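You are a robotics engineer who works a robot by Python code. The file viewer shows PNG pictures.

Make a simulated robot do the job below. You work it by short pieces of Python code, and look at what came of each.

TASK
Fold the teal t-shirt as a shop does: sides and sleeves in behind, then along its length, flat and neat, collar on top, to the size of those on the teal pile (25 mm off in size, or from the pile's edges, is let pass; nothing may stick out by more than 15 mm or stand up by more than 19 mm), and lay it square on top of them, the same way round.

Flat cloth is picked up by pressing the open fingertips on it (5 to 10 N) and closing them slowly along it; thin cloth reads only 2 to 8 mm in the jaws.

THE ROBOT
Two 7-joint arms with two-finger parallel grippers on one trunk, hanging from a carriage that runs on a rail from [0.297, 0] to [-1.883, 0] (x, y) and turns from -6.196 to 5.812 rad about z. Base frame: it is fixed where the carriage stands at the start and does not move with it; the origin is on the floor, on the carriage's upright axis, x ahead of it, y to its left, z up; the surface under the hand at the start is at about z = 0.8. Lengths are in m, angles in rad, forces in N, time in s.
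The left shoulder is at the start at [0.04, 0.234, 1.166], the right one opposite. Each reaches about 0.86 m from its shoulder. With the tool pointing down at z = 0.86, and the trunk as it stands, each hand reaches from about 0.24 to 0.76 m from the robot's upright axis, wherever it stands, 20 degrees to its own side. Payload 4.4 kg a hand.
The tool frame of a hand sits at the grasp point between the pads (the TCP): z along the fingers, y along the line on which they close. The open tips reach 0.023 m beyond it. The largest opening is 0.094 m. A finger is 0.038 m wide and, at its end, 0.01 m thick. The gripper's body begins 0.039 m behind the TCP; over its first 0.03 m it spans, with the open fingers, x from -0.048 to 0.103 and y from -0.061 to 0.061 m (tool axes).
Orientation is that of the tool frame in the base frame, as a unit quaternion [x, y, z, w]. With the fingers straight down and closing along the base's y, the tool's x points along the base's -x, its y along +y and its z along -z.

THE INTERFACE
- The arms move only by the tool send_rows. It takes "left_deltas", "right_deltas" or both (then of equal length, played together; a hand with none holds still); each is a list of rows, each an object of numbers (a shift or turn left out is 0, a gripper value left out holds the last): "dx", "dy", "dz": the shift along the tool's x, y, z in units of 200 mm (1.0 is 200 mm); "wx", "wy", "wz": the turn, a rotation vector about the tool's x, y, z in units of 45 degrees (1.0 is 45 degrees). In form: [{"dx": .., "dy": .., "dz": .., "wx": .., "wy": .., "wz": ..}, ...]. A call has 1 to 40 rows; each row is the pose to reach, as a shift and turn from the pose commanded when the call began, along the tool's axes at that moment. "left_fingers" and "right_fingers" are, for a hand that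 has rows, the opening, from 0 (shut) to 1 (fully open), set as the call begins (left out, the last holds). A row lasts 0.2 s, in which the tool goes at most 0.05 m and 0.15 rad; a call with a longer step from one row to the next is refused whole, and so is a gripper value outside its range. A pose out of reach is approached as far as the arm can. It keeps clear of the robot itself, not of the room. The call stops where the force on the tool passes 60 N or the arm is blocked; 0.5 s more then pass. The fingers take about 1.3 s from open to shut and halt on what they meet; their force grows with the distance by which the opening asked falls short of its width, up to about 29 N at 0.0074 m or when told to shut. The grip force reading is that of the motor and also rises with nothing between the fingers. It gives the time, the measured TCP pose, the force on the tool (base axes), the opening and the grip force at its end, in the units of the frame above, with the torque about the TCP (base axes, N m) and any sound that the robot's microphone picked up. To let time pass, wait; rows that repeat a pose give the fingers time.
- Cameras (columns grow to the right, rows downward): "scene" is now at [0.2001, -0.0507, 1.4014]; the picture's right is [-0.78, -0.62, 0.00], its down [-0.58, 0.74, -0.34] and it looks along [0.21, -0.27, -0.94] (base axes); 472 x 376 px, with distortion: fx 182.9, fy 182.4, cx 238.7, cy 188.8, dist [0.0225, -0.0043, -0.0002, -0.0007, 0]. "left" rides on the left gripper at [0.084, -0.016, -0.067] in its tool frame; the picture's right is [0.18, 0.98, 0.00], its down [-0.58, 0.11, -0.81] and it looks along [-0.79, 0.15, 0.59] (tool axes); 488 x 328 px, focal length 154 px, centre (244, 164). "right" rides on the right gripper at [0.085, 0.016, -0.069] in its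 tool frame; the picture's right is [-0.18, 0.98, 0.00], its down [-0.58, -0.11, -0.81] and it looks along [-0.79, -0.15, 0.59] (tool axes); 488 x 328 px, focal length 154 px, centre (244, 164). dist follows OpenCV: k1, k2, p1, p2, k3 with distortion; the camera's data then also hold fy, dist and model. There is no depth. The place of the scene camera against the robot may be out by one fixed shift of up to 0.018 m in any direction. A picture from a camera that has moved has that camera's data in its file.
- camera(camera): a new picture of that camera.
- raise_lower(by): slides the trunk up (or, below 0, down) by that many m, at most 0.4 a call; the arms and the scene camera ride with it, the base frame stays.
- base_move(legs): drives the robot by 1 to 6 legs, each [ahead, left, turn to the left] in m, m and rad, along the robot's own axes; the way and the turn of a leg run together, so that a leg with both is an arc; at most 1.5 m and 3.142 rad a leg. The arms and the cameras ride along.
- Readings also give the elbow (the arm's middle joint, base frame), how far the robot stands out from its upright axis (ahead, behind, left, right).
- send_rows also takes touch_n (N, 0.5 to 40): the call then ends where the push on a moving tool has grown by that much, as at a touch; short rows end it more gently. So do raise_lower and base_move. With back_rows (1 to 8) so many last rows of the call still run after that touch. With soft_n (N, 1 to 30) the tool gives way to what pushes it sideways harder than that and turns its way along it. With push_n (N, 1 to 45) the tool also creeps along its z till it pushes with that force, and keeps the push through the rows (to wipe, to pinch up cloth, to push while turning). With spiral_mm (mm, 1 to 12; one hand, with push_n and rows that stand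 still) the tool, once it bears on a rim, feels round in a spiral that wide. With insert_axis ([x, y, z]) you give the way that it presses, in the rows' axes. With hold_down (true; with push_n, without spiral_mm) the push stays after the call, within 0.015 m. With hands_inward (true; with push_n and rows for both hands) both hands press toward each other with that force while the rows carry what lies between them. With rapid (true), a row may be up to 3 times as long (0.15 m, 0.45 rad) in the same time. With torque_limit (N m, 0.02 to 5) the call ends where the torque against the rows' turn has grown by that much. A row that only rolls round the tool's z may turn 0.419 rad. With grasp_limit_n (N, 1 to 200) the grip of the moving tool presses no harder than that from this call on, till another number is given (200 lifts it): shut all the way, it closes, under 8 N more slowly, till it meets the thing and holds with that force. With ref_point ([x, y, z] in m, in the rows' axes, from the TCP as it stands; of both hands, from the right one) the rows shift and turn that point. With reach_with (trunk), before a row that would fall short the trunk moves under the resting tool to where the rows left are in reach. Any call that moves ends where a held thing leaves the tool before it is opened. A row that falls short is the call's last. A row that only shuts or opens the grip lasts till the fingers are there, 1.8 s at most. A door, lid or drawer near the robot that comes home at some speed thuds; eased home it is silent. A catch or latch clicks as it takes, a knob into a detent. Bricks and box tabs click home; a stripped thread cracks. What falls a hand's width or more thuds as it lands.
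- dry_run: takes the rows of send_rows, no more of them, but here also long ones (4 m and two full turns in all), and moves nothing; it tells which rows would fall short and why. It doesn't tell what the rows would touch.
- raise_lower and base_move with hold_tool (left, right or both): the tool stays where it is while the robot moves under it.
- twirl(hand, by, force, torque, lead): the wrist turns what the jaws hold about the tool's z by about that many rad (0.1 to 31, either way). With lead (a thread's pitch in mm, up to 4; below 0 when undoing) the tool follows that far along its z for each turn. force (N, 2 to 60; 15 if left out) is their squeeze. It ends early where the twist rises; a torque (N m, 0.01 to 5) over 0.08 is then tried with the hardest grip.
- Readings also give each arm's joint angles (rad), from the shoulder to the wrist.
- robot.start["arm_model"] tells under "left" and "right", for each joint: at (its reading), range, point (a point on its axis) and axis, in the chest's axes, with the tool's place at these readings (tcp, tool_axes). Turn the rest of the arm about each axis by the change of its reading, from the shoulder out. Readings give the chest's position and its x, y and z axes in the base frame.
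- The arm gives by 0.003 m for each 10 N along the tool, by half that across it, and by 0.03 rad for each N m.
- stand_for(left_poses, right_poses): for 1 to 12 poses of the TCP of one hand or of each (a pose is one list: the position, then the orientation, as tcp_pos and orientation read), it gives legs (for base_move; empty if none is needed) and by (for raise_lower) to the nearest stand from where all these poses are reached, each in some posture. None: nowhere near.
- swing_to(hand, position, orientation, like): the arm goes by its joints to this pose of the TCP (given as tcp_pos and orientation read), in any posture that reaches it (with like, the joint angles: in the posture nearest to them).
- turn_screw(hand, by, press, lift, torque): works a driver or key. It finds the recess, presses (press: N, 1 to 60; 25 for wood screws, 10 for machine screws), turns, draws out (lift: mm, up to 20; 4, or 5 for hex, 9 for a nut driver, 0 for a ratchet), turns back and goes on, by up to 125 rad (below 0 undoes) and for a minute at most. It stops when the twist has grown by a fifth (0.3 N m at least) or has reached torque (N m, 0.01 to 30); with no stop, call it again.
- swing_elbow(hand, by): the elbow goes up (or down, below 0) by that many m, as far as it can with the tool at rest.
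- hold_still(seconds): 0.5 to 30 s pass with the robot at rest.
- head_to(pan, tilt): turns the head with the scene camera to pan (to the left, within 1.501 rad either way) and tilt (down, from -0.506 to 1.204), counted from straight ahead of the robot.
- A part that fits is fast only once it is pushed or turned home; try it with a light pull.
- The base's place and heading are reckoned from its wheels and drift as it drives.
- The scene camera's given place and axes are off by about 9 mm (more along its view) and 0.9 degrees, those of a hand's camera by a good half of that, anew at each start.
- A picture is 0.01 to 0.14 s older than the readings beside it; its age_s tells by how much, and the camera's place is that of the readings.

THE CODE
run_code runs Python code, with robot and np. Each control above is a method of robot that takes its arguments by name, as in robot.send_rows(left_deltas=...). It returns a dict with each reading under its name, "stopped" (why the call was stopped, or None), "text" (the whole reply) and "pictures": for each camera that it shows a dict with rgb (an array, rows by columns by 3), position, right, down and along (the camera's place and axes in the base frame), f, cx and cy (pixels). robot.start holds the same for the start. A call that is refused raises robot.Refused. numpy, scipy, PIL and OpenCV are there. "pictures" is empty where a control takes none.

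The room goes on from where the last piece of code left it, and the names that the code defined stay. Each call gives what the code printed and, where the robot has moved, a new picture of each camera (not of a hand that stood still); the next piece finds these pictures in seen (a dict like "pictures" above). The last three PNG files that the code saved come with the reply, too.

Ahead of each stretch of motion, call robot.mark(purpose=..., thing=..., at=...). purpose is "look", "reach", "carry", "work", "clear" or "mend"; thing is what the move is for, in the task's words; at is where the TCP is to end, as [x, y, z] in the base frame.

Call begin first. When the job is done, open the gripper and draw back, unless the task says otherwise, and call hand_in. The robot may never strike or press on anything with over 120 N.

Request:
begin()

```text
The code runs in /workdir/runs/start0.
time: 0.0
left_tcp_pos: [0.4464, -0.0422, 1.0755]
left_orientation: [0.001, 1.0, -0.001, 0.0]
left_contact_force: [0.0, 0.0, 0.0]
left_torque: [0.0, 0.0, 0.0]
left_grip_width: 0.0941
left_grasp_force: 0.0
left_joint angles: [1.618, 0.202, -1.424, 1.756, 1.644, -1.714, 1.56]
left_elbow: [0.412, 0.28, 1.189]
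right_tcp_pos: [0.3324, -0.4478, 1.0444]
right_orientation: [-0.001, 1.0, -0.001, 0.0]
right_contact_force: [0.0, 0.0, 0.0]
right_torque: [0.0, 0.0, 0.0]
right_grip_width: 0.0941
right_grasp_force: 0.0
right_joint angles: [0.215, 1.866, -0.279, 2.239, 1.766, -1.353, 0.572]
right_elbow: [0.048, -0.595, 1.271]
trunk travel left (down, up): [-0.383, 0.387]
robot x, y, heading: [-0.0035, 0.001, 0.002]
stands out: [0.5, 0.09, 0.34, 0.68]
chest position: [-0.0, 0.0, 1.1664]
chest axes: [[1.0, 0.0, 0.0], [0.0, 1.0, 0.0], [0.0, 0.0, 1.0]]
head pan, tilt: [-0.902, 1.223]
at 0 s; pictures: scene, right, left
```

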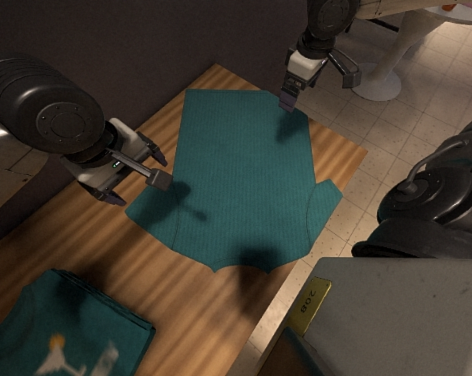

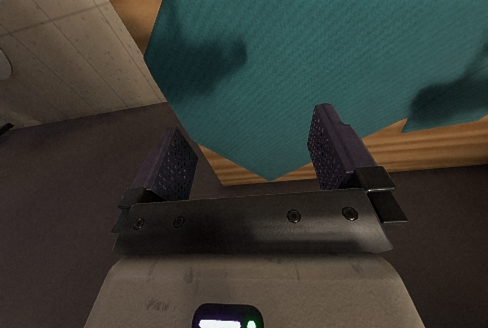

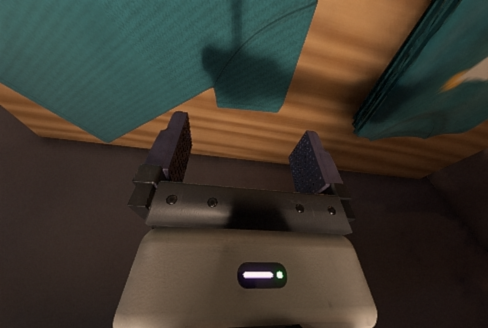

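```python
import numpy as np, cv2
from PIL import Image
print(robot.start.keys())
for k,v in robot.start['pictures'].items():
    print(k,{a:(b if a!='rgb' else b.shape) for a,b in v.items()})
print(robot.start['arm_model'])
for k,v in robot.start['pictures'].items():
    Image.fromarray(v['rgb']).resize((v['rgb'].shape[1]*3,v['rgb'].shape[0]*3),Image.LANCZOS).save(f'{k}.png')
```

```text
dict_keys(['stopped', 'text', 'time', 'left_tcp_pos', 'left_orientation', 'left_contact_force', 'left_torque', 'left_grip_width', 'left_grasp_force', 'left_joint angles', 'left_elbow', 'right_tcp_pos', 'right_orientation', 'right_contact_force', 'right_torque', 'right_grip_width', 'right_grasp_force', 'right_joint angles', 'right_elbow', 'trunk travel left (down, up)', 'robot x, y, heading', 'stands out', 'chest position', 'chest axes', 'head pan, tilt', 'pictures', 'arm_model'])
scene {'position': array([ 0.2001, -0.0507,  1.4014]), 'right': array([-0.7843, -0.6204,  0.    ]), 'down': array([-0.5832,  0.7374, -0.3407]), 'along': array([ 0.2114, -0.2672, -0.9402]), 'f': 182.9, 'cx': 238.7, 'cy': 188.8, 'fy': 182.4, 'dist': array([ 0.0225, -0.0043, -0.0002, -0.0007,  0.    ]), 'model': 'radial', 'age_s': 0.111, 'rgb': (376, 472, 3)}
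right {'position': array([ 0.2469, -0.4318,  1.1127]), 'right': array([0.1817, 0.9833, 0.    ]), 'down': array([ 0.5821, -0.1075,  0.806 ]), 'along': array([ 0.7926, -0.1464, -0.5919]), 'f': 153.6, 'cx': 244.0, 'cy': 164.0, 'age_s': 0.093, 'rgb': (328, 488, 3)}
left {'position': array([ 0.3621, -0.0576,  1.1432]), 'right': array([-1.836e-01,  9.830e-01, -4.000e-04]), 'down': array([0.5807, 0.1088, 0.8068]), 'along': array([ 0.7931,  0.148 , -0.5909]), 'f': 153.6, 'cx': 244.0, 'cy': 164.0, 'age_s': 0.113, 'rgb': (328, 488, 3)}
{'left': {'at': [1.61792, 0.20298, -1.42506, 1.7565, 1.6448, -1.71322, 1.56102], 'range': [[-1.15192, 2.96706], [-0.40143, 2.56563], [-2.56563, 2.56563], [0.03491, 2.51327], [-2.86234, 2.86234], [-2.00713, 2.00713], [-3.00197, 3.00197]], 'point': [[0.04, 0.1614, 0.0], [0.04, 0.2344, 0.0], [0.1499, 0.257, 0.0052], [0.4124, 0.2795, 0.0221], [0.4445, 0.1771, 0.0394], [0.4463, -0.042, 0.0711], [0.4464, -0.0421, 0.0161]], 'axis': [[0.0, -1.0, 0.0], [-0.0471, 0.0, 0.9989], [-0.9784, -0.2016, -0.0461], [0.0758, -0.1423, -0.9869], [-0.0084, 0.9896, -0.1433], [-1.0, -0.0086, -0.0007], [-0.0007, 0.0014, 1.0]], 'slides': [False, False, False, False, False, False, False], 'tcp': [0.4465, -0.0422, -0.0909], 'tool_axes': [[-1.0, 0.0012, -0.0007], [0.0012, 1.0, -0.0014], [0.0007, -0.0014, -1.0]]}, 'right': {'at': [0.21415, 1.86646, -0.2789, 2.23908, 1.76662, -1.35176, 0.57282], 'range': [[-1.15192, 2.96706], [-0.40143, 2.56563], [-2.56563, 2.56563], [0.03491, 2.51327], [-2.86234, 2.86234], [-2.00713, 2.00713], [-3.00197, 3.00197]], 'point': [[0.04, -0.1614, 0.0], [0.04, -0.2343, 0.0], [0.033, -0.3418, 0.032], [0.0479, -0.5951, 0.105], [0.1511, -0.565, 0.0882], [0.3325, -0.4477, 0.04], [0.3325, -0.4477, -0.015]], 'axis': [[0.0, -1.0, 0.0], [-0.9771, 0.0, -0.2126],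 [-0.0619, -0.9566, 0.2846], [0.0734, 0.2801, 0.9572], [0.8196, 0.5299, -0.2179], [0.543, -0.8397, 0.0007], [-0.0002, -0.001, -1.0]], 'slides': [False, False, False, False, False, False, False], 'tcp': [0.3325, -0.4478, -0.122], 'tool_axes': [[-1.0, -0.0013, 0.0002], [-0.0013, 1.0, -0.001], [-0.0002, -0.001, -1.0]]}}
at 0 s; pictures: scene.png, right.png, left.png
```

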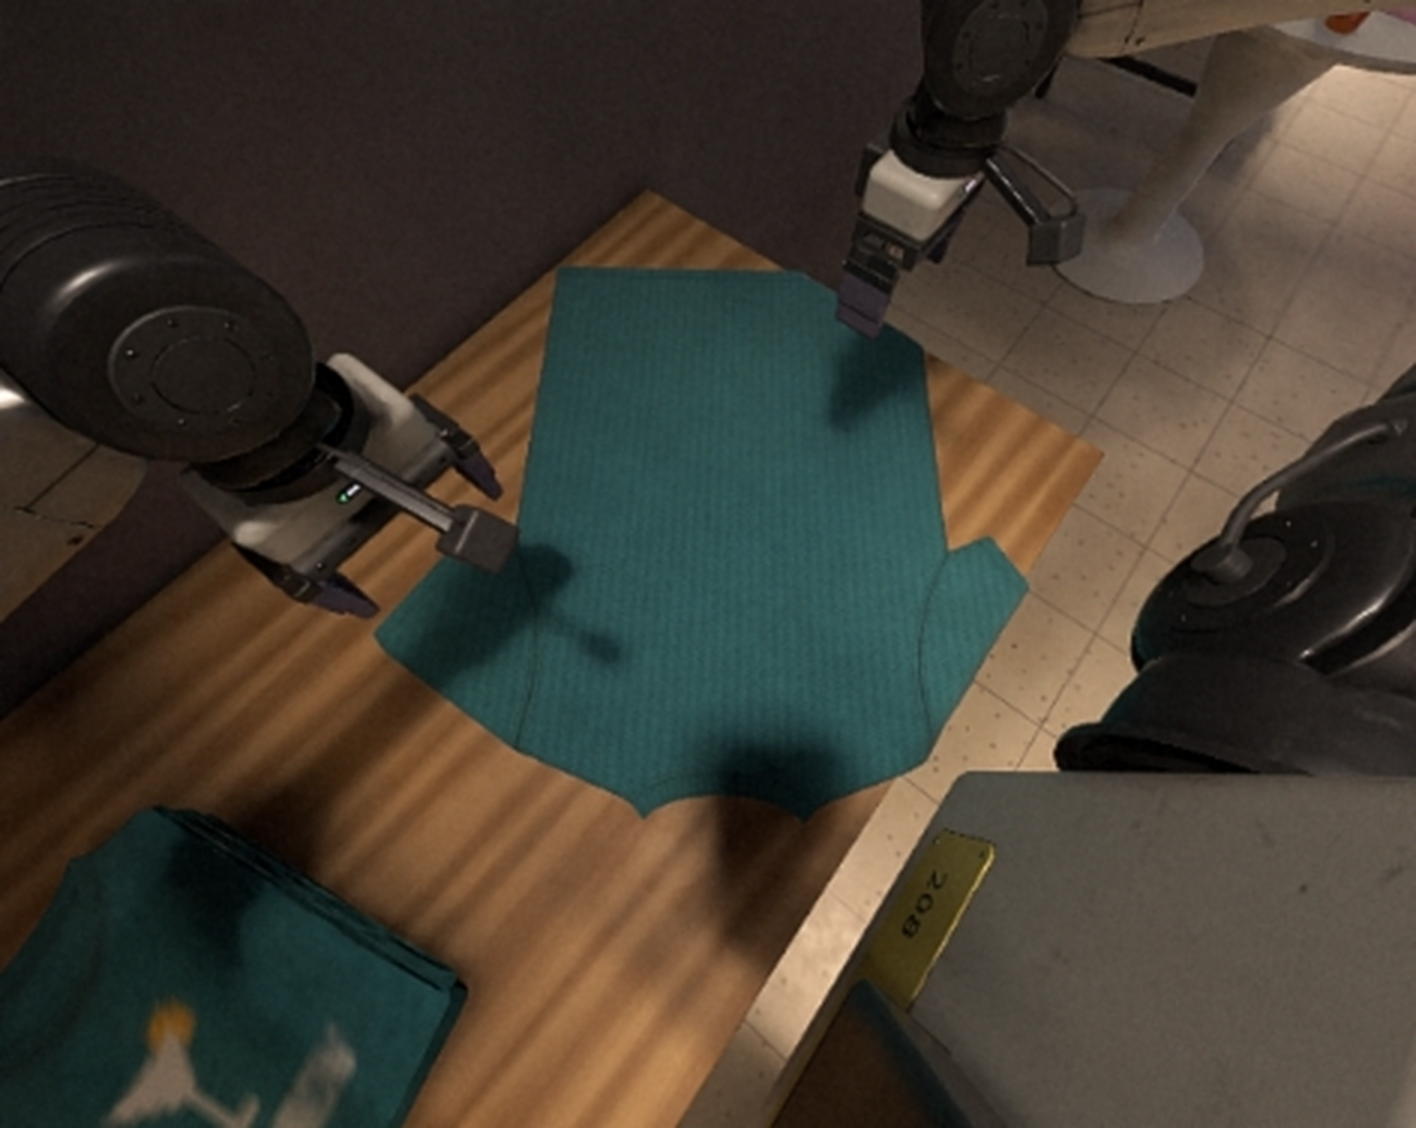

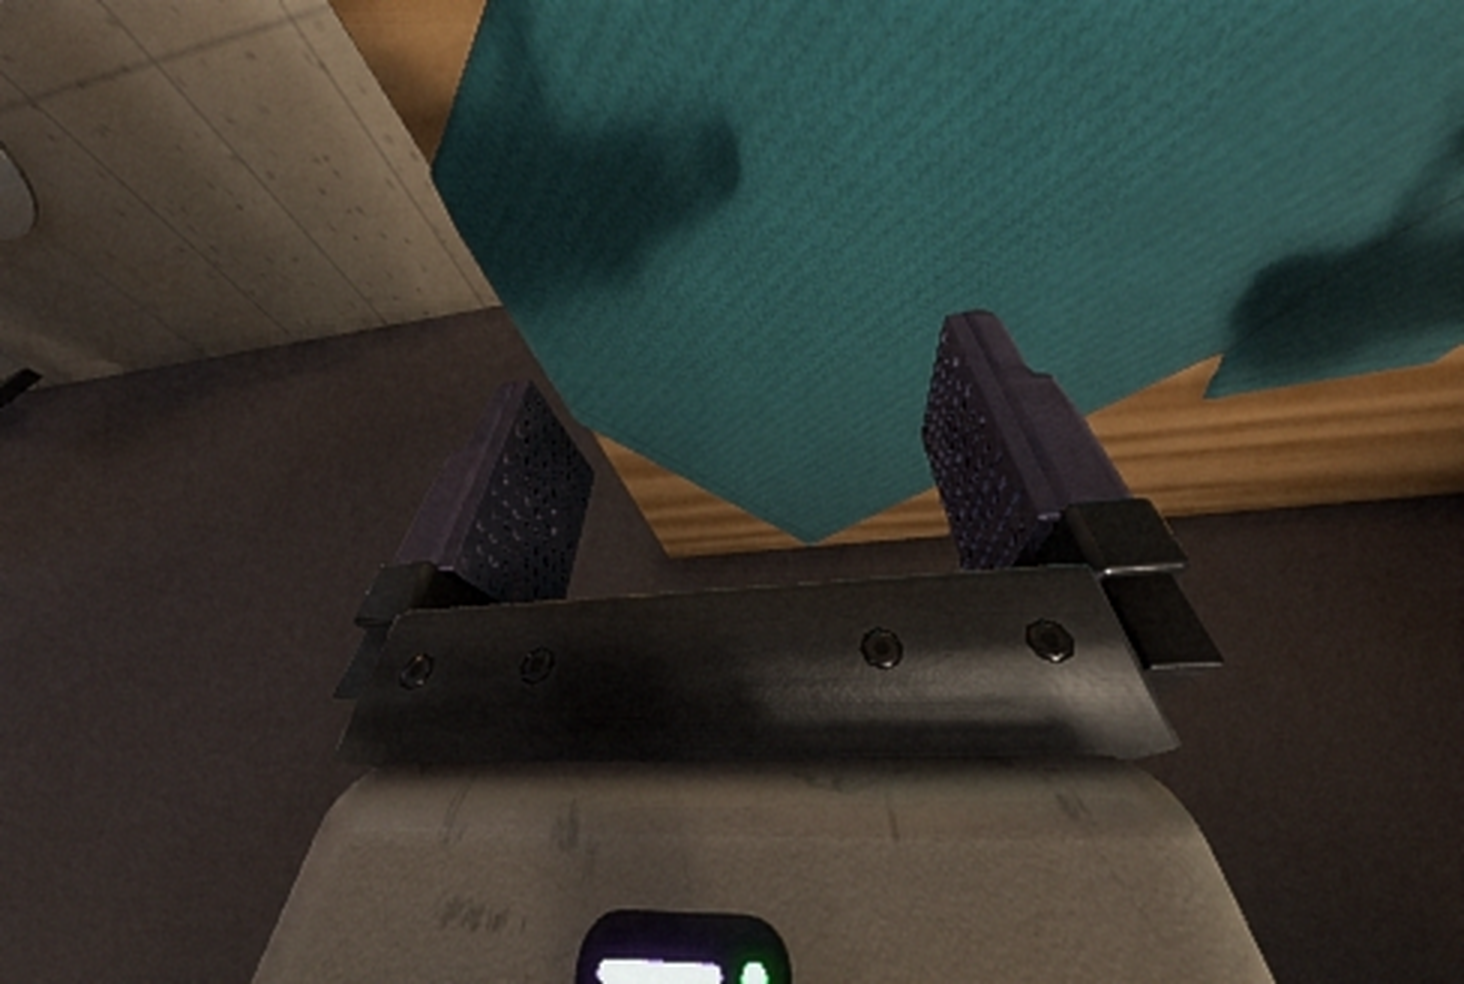

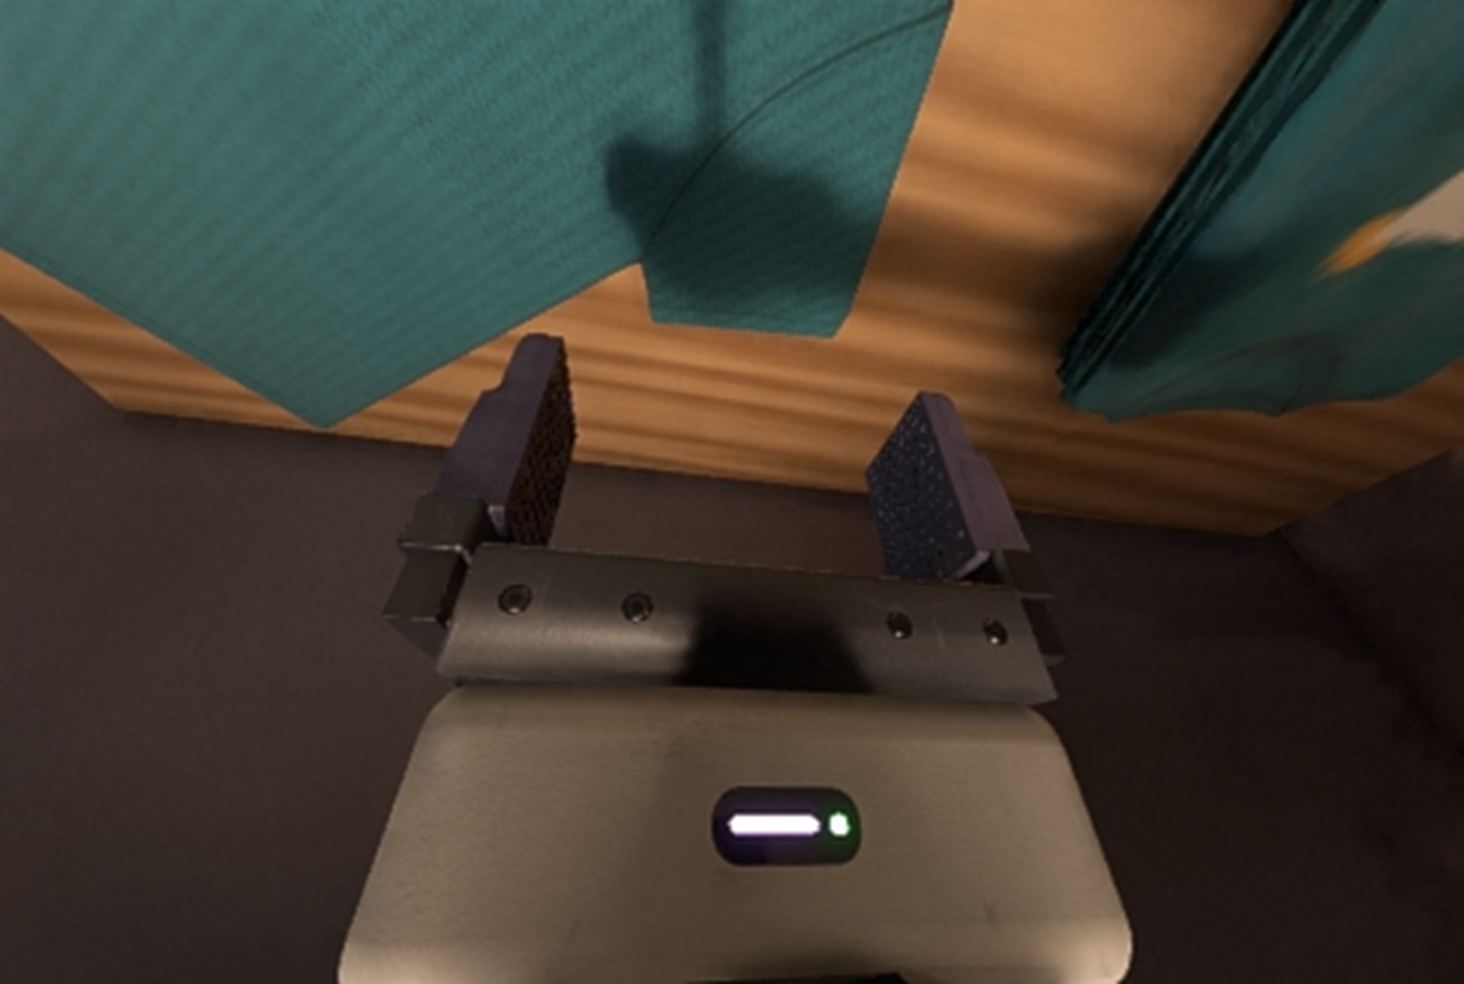

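```python
from PIL import ImageDraw
def proj(c,P):
    P=np.asarray(P,float); d=P-np.asarray(c['position'])
    x=d@c['right']; y=d@c['down']; z=d@c['along']
    zz=np.where(z>1e-3,z,1e-3); x=x/zz; y=y/zz
    if 'dist' in c and c['dist'] is not None:
        k1,k2,p1,p2,k3=c['dist']; r2=x*x+y*y; r2=np.minimum(r2,6)
        rad=1+k1*r2+k2*r2**2+k3*r2**3
        x,y=x*rad+2*p1*x*y+p2*(r2+2*x*x), y*rad+p1*(r2+2*y*y)+2*p2*x*y
    u=c['f']*x+c['cx']; v=c.get('fy',c['f'])*y+c['cy']
    u=np.where(z>1e-3,u,-1e4)
    return np.stack([u,v],-1)
def ray(c,u,v):
    x=(u-c['cx'])/c['f']; y=(v-c['cy'])/c.get('fy',c['f'])
    if 'dist' in c and c['dist'] is not None:
        p=cv2.undistortPoints(np.array([[[x,y]]],float),np.eye(3),np.array(c['dist'],float))[0,0]; x,y=p
    d=x*np.asarray(c['right'])+y*np.asarray(c['down'])+np.asarray(c['along'])
    return d/np.linalg.norm(d)
def hit(c,u,v,z=0.8):
    d=ray(c,u,v); p=np.asarray(c['position']); return p+d*(z-p[2])/d[2]
def tri(obs):
    A=np.zeros((3,3)); b=np.zeros(3)
    for c,u,v in obs:
        d=ray(c,u,v); M=np.eye(3)-np.outer(d,d); A+=M; b+=M@c['position']
    P=np.linalg.solve(A,b)
    return P,[np.round(proj(c,P)-[u,v],1) for c,u,v in obs]
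def top(c,z=0.8,xr=(-0.05,0.9),yr=(-0.8,0.75),res=0.001,name=None,grid=0.1,gain=1.3,pts=None):
    # image: up=+x, left=+y
    xs=np.arange(xr[1],xr[0],-res); ys=np.arange(yr[1],yr[0],-res)
    X,Y=np.meshgrid(xs,ys,indexing='ij')
    uv=proj(c,np.stack([X,Y,np.full_like(X,z)],-1)).astype(np.float32)
    im=cv2.remap(c['rgb'],uv[...,0],uv[...,1],cv2.INTER_CUBIC)
    im=np.clip(im.astype(float)*gain,0,255).astype(np.uint8)
    raw=im.copy()
    if name:
        I=Image.fromarray(im); D=ImageDraw.Draw(I,'RGBA')
        if grid:
            for x in np.arange(np.ceil(xr[0]/grid)*grid,xr[1],grid):
                r=(xr[1]-x)/res; D.line([(0,r),(I.width,r)],fill=(255,255,255,70)); D.text((2,r),f'x{x:.2f}',fill=(255,255,0,255))
            for y in np.arange(np.ceil(yr[0]/grid)*grid,yr[1],grid):
                q=(yr[1]-y)/res; D.line([(q,0),(q,I.height)],fill=(255,255,255,70)); D.text((q,2),f'y{y:.2f}',fill=(255,255,0,255))
        if pts is not None:
            for p in pts:
                q=(yr[1]-p[1])/res; r=(xr[1]-p[0])/res; D.ellipse([q-3,r-3,q+3,r+3],outline=(255,0,0,255))
        I.save(name)
    return raw
S0=robot.start['pictures']
for k in S0: top(S0[k],name=f'top_{k}.png')
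```

```text
at 0 s; pictures: top_scene.png, top_right.png, top_left.png
```

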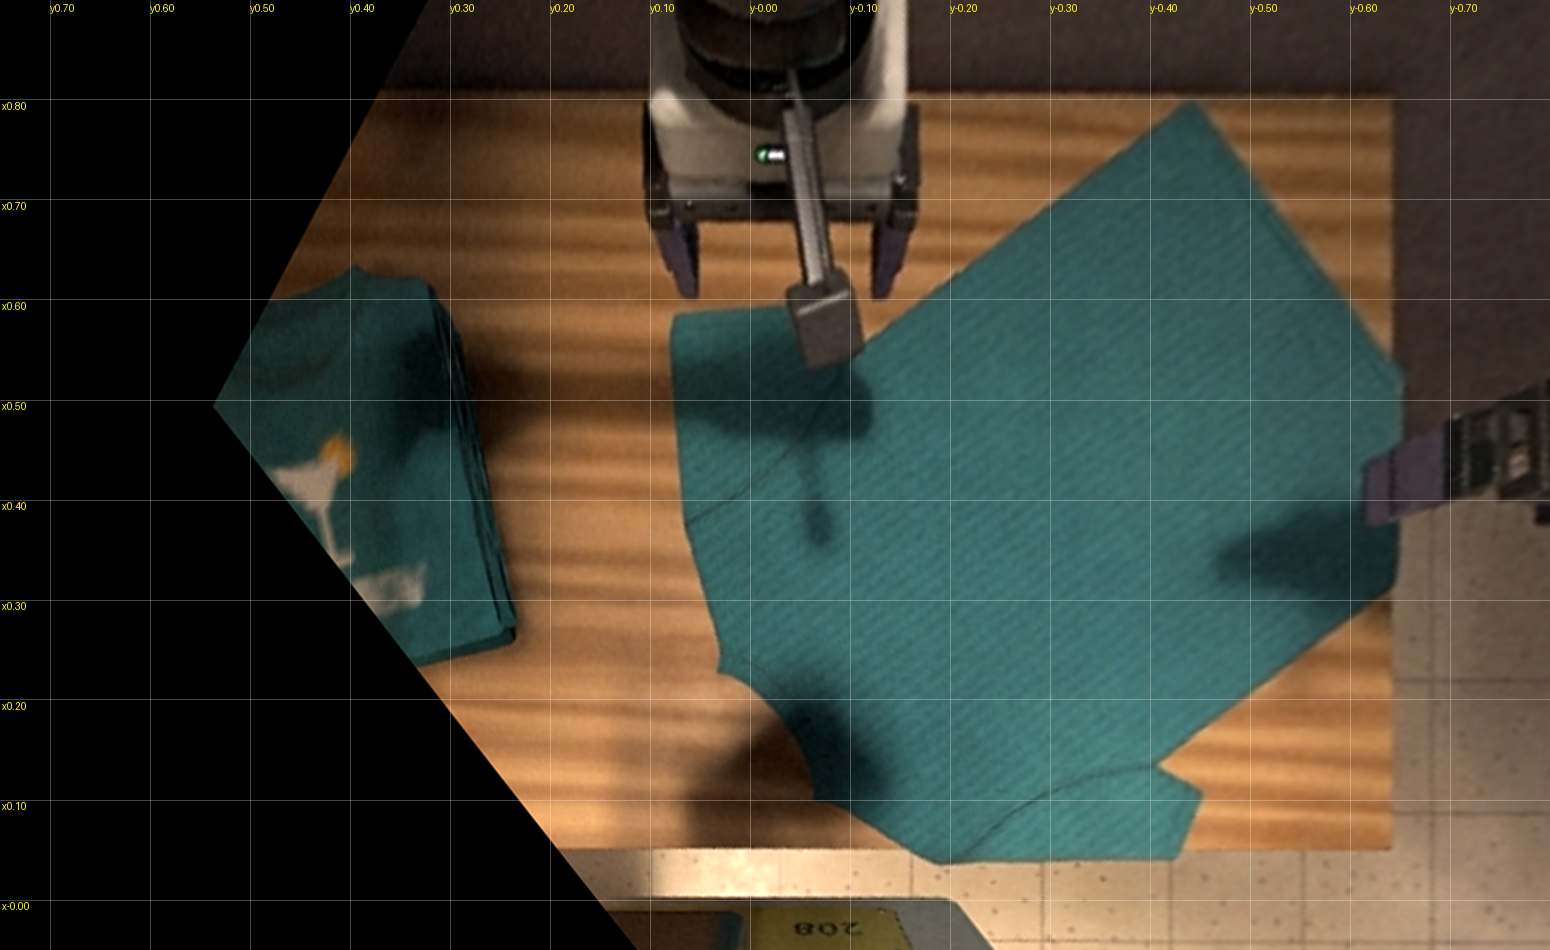

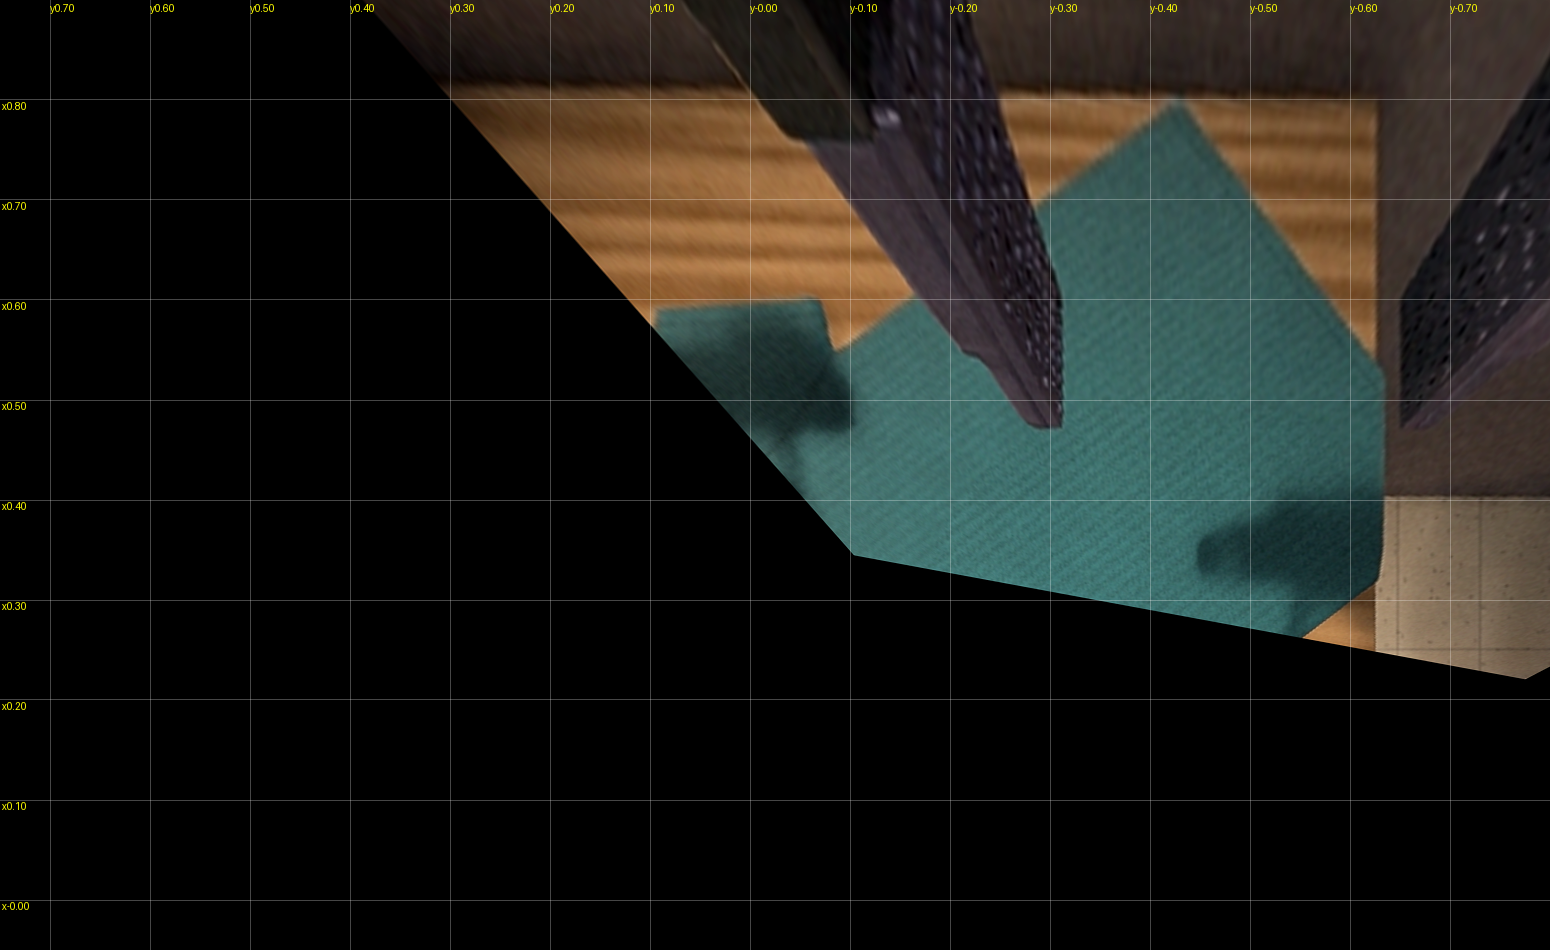

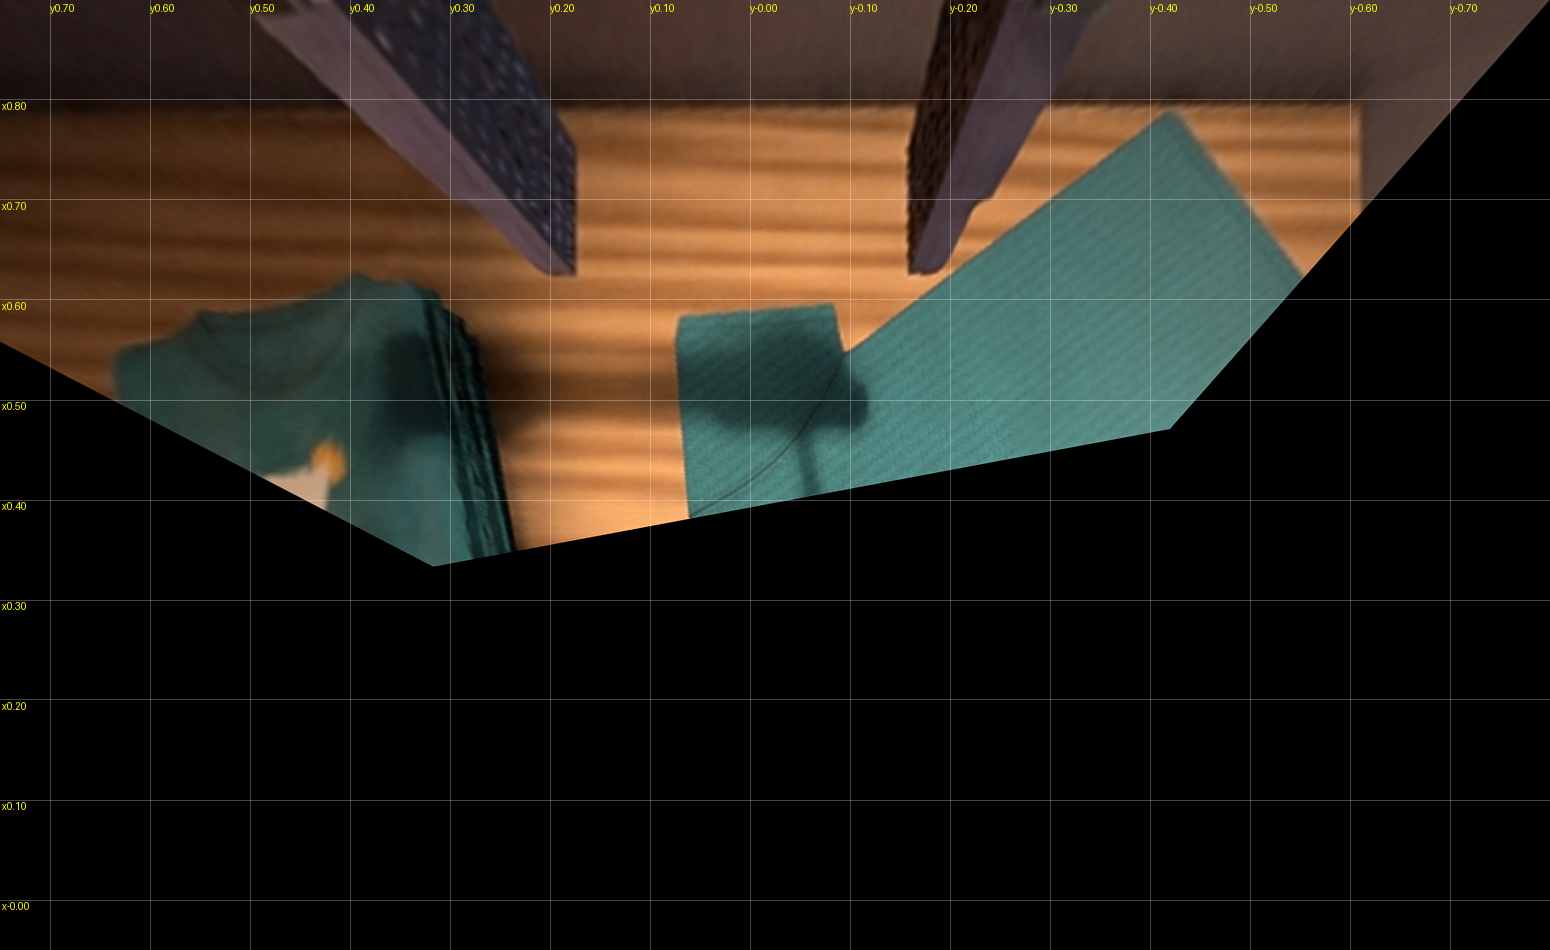

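```python
robot.mark(purpose="look", thing="teal pile", at=[0.446,-0.042,1.075])
r=robot.head_to(pan=0.95, tilt=1.1)
print(r['text']); print(r['pictures'].keys())
c=robot.camera(camera='scene')['pictures']['scene']; S1=c
print({a:(b if a!='rgb' else b.shape) for a,b in c.items()})
Image.fromarray(c['rgb']).resize((472*3,376*3),Image.LANCZOS).save('scene.png')
top(c,yr=(-0.3,1.2),name='top_scene.png',gain=1.6);
```

```text
time: 2.2
left_tcp_pos: [0.4464, -0.0422, 1.0755]
left_orientation: [0.001, 1.0, -0.001, 0.0]
left_contact_force: [0.0, 0.0, 0.0]
left_torque: [0.0, -0.01, 0.0]
left_grip_width: 0.0941
left_grasp_force: 0.1
left_joint angles: [1.618, 0.202, -1.424, 1.756, 1.644, -1.714, 1.56]
left_elbow: [0.412, 0.28, 1.189]
right_tcp_pos: [0.3324, -0.4478, 1.0444]
right_orientation: [-0.001, 1.0, -0.001, 0.0]
right_contact_force: [0.0, 0.0, 0.0]
right_torque: [-0.01, -0.01, 0.01]
right_grip_width: 0.0941
right_grasp_force: 0.0
right_joint angles: [0.215, 1.866, -0.279, 2.239, 1.766, -1.353, 0.572]
right_elbow: [0.048, -0.595, 1.271]
trunk travel left (down, up): [-0.383, 0.387]
robot x, y, heading: [-0.0035, 0.001, 0.002]
stands out: [0.5, 0.09, 0.34, 0.68]
chest position: [-0.0, 0.0, 1.1664]
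chest axes: [[1.0, 0.0, 0.0], [0.0, 1.0, 0.0], [0.0, 0.0, 1.0]]
head pan, tilt: [0.948, 1.101]
dict_keys([])
{'position': array([0.205 , 0.0625, 1.4101]), 'right': array([ 0.8118, -0.5839,  0.    ]), 'down': array([-0.5206, -0.7238, -0.453 ]), 'along': array([ 0.2645,  0.3677, -0.8915]), 'f': 182.9, 'cx': 238.7, 'cy': 188.8, 'fy': 182.4, 'dist': array([ 0.0225, -0.0043, -0.0002, -0.0007,  0.    ]), 'model': 'radial', 'age_s': 0.1, 'rgb': (376, 472, 3)}
at 2 s; pictures: scene, scene.png, top_scene.png
```

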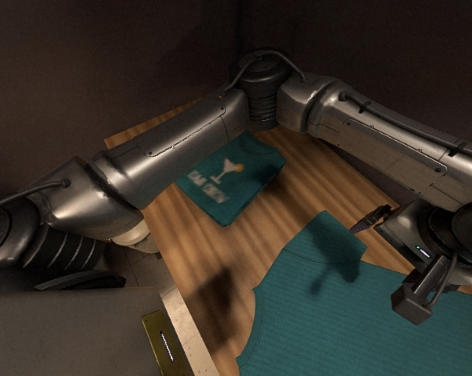

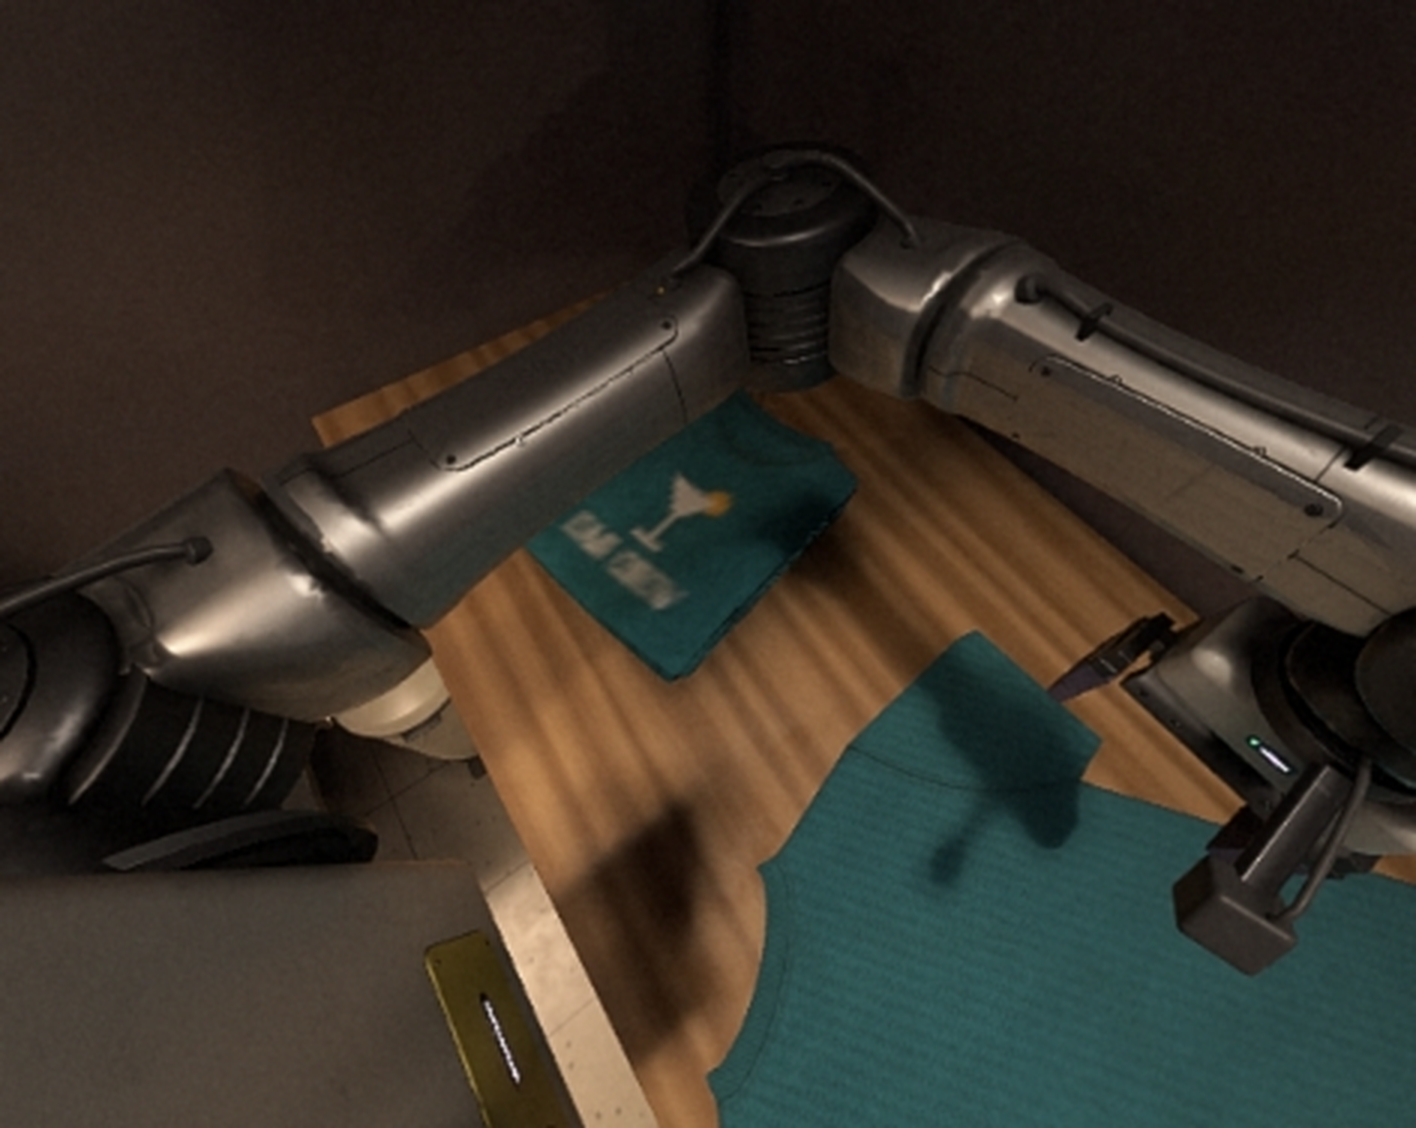

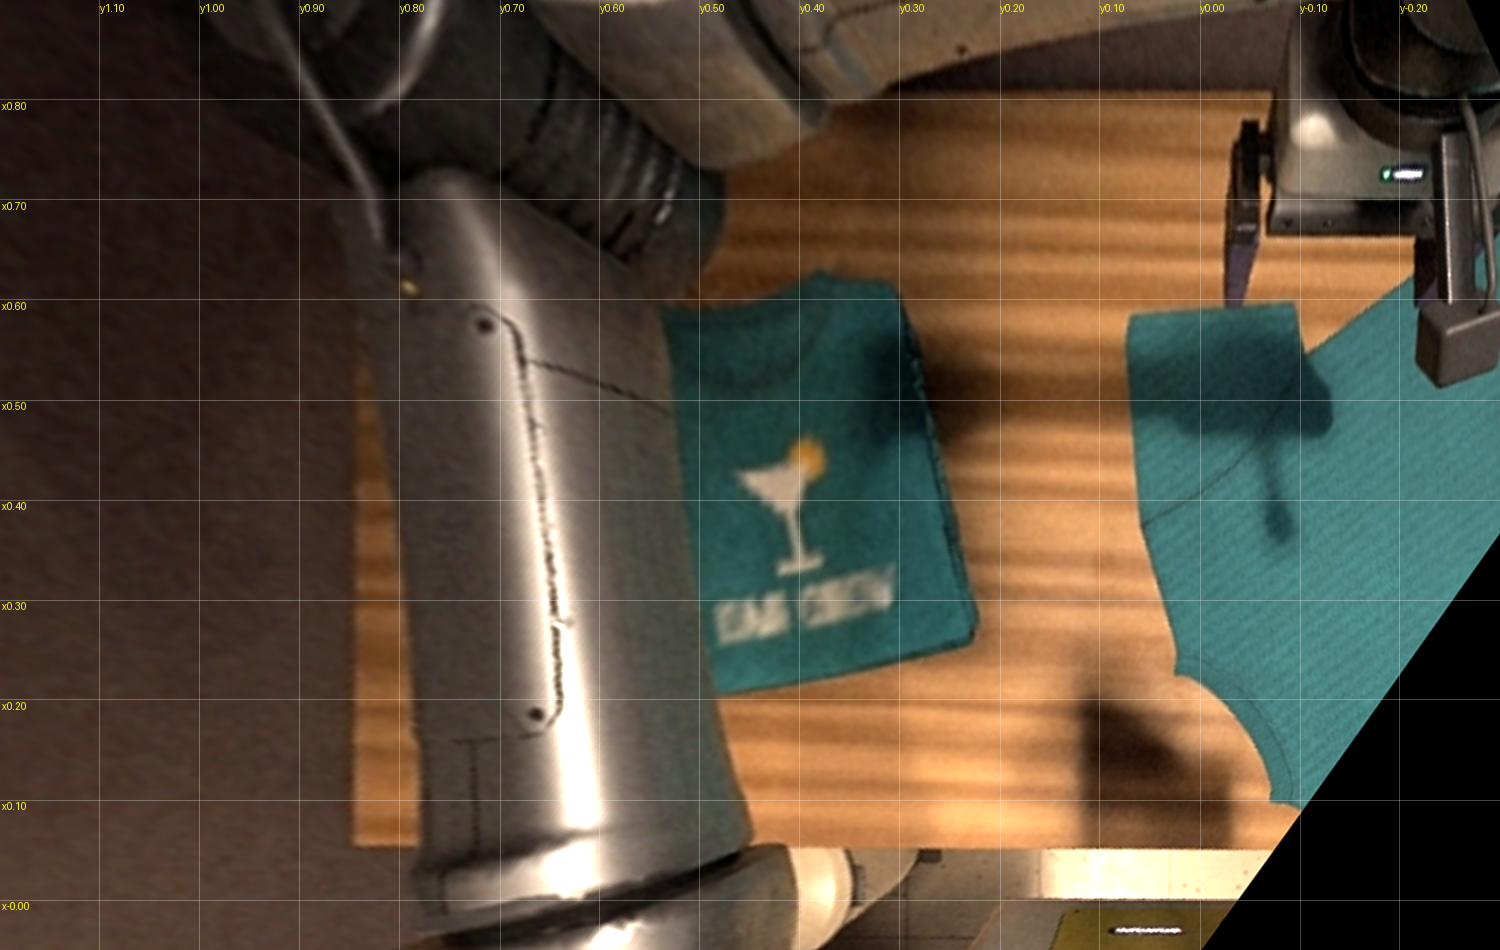

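```python
def P3(u,v): return ((u+0.5)/3-0.5,(v+0.5)/3-0.5)
sc0,L0,R0=S0['scene'],S0['left'],S0['right']
def T(*o): 
    P,e=tri([(c,*P3(u,v)) for c,u,v in o]); print(np.round(P,4),e); return P
print('orange'); T((sc0,171,1023),(S1,718,503),(L0,1360,248)); T((sc0,171,1023),(S1,718,503))
print('hem corner A'); T((sc0,558,267),(L0,329,428),(R0,812,545))
print('sleeve tip'); T((sc0,374,634),(L0,836,337),(S1,975,631))
print('sleeve low'); T((L0,651,321),(S1,1102,742),(R0,1204,399))
print('armpit'); T((L0,641,262),(S1,1083,779),(R0,1223,352))
print('table corner'); T((sc0,648,189),(L0,120,409),(R0,668,557))
print('collar tips'); T((sc0,645,819),(S1,759,865)); T((sc0,806,823),(S1,708,1076))
print('pile collar tip'); T((sc0,72,858),(S1,832,444),(L0,1113,422))
def crop(c,box,s,name,gain=2.0):
    im=np.clip(c['rgb'].astype(float)*gain,0,255).astype(np.uint8)
    Image.fromarray(im).crop(box).resize(((box[2]-box[0])*s,(box[3]-box[1])*s),Image.BICUBIC).save(name)
crop(L0,(338,0,488,150),8,'a.png',2.5)
crop(sc0,(0,256,170,376),8,'b.png',2.5)
crop(S1,(165,120,295,235),9,'c.png',2.5)
```

```text
orange
[0.432  0.3782 0.8331] [array([ 2.6, -2.4]), array([-0.3, -1.1]), array([ 1.6, -0.5])]
[0.4119 0.3473 0.8819] [array([0.2, 0.2]), array([ 0.2, -0.1])]
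hem corner A
[ 0.797  -0.4283  0.7998] [array([-1.4,  2.3]), array([-3.7,  1.5]), array([-0.7, -0.6])]
sleeve tip
[0.5748 0.0703 0.8133] [array([ 0.8, -0.4]), array([0.5, 0.3]), array([-0.2, -0.3])]
sleeve low
[ 0.5845 -0.0863  0.8172] [array([-1.7, -0.4]), array([-1.3, -0.9]), array([0.2, 0.4])]
armpit
[ 0.5394 -0.0969  0.8135] [array([-2.4, -0.9]), array([-2.1, -1.2]), array([-0.1,  1.4])]
table corner
[ 0.8115 -0.6361  0.7909] [array([-2. ,  1.7]), array([-4.5,  0.4]), array([-1. , -0.3])]
collar tips
[0.2262 0.0279 0.8318] [array([-0.4, -0.4]), array([-0.5,  0.4])]
[ 0.105  -0.0633  0.8348] [array([-0.3, -0.3]), array([-0.3,  0.4])]
pile collar tip
[0.6149 0.3703 0.822 ] [array([ 3.2, -1.2]), array([-0.7, -0.5]), array([0.1, 1.4])]
at 2 s; pictures: a.png, b.png, c.png
```

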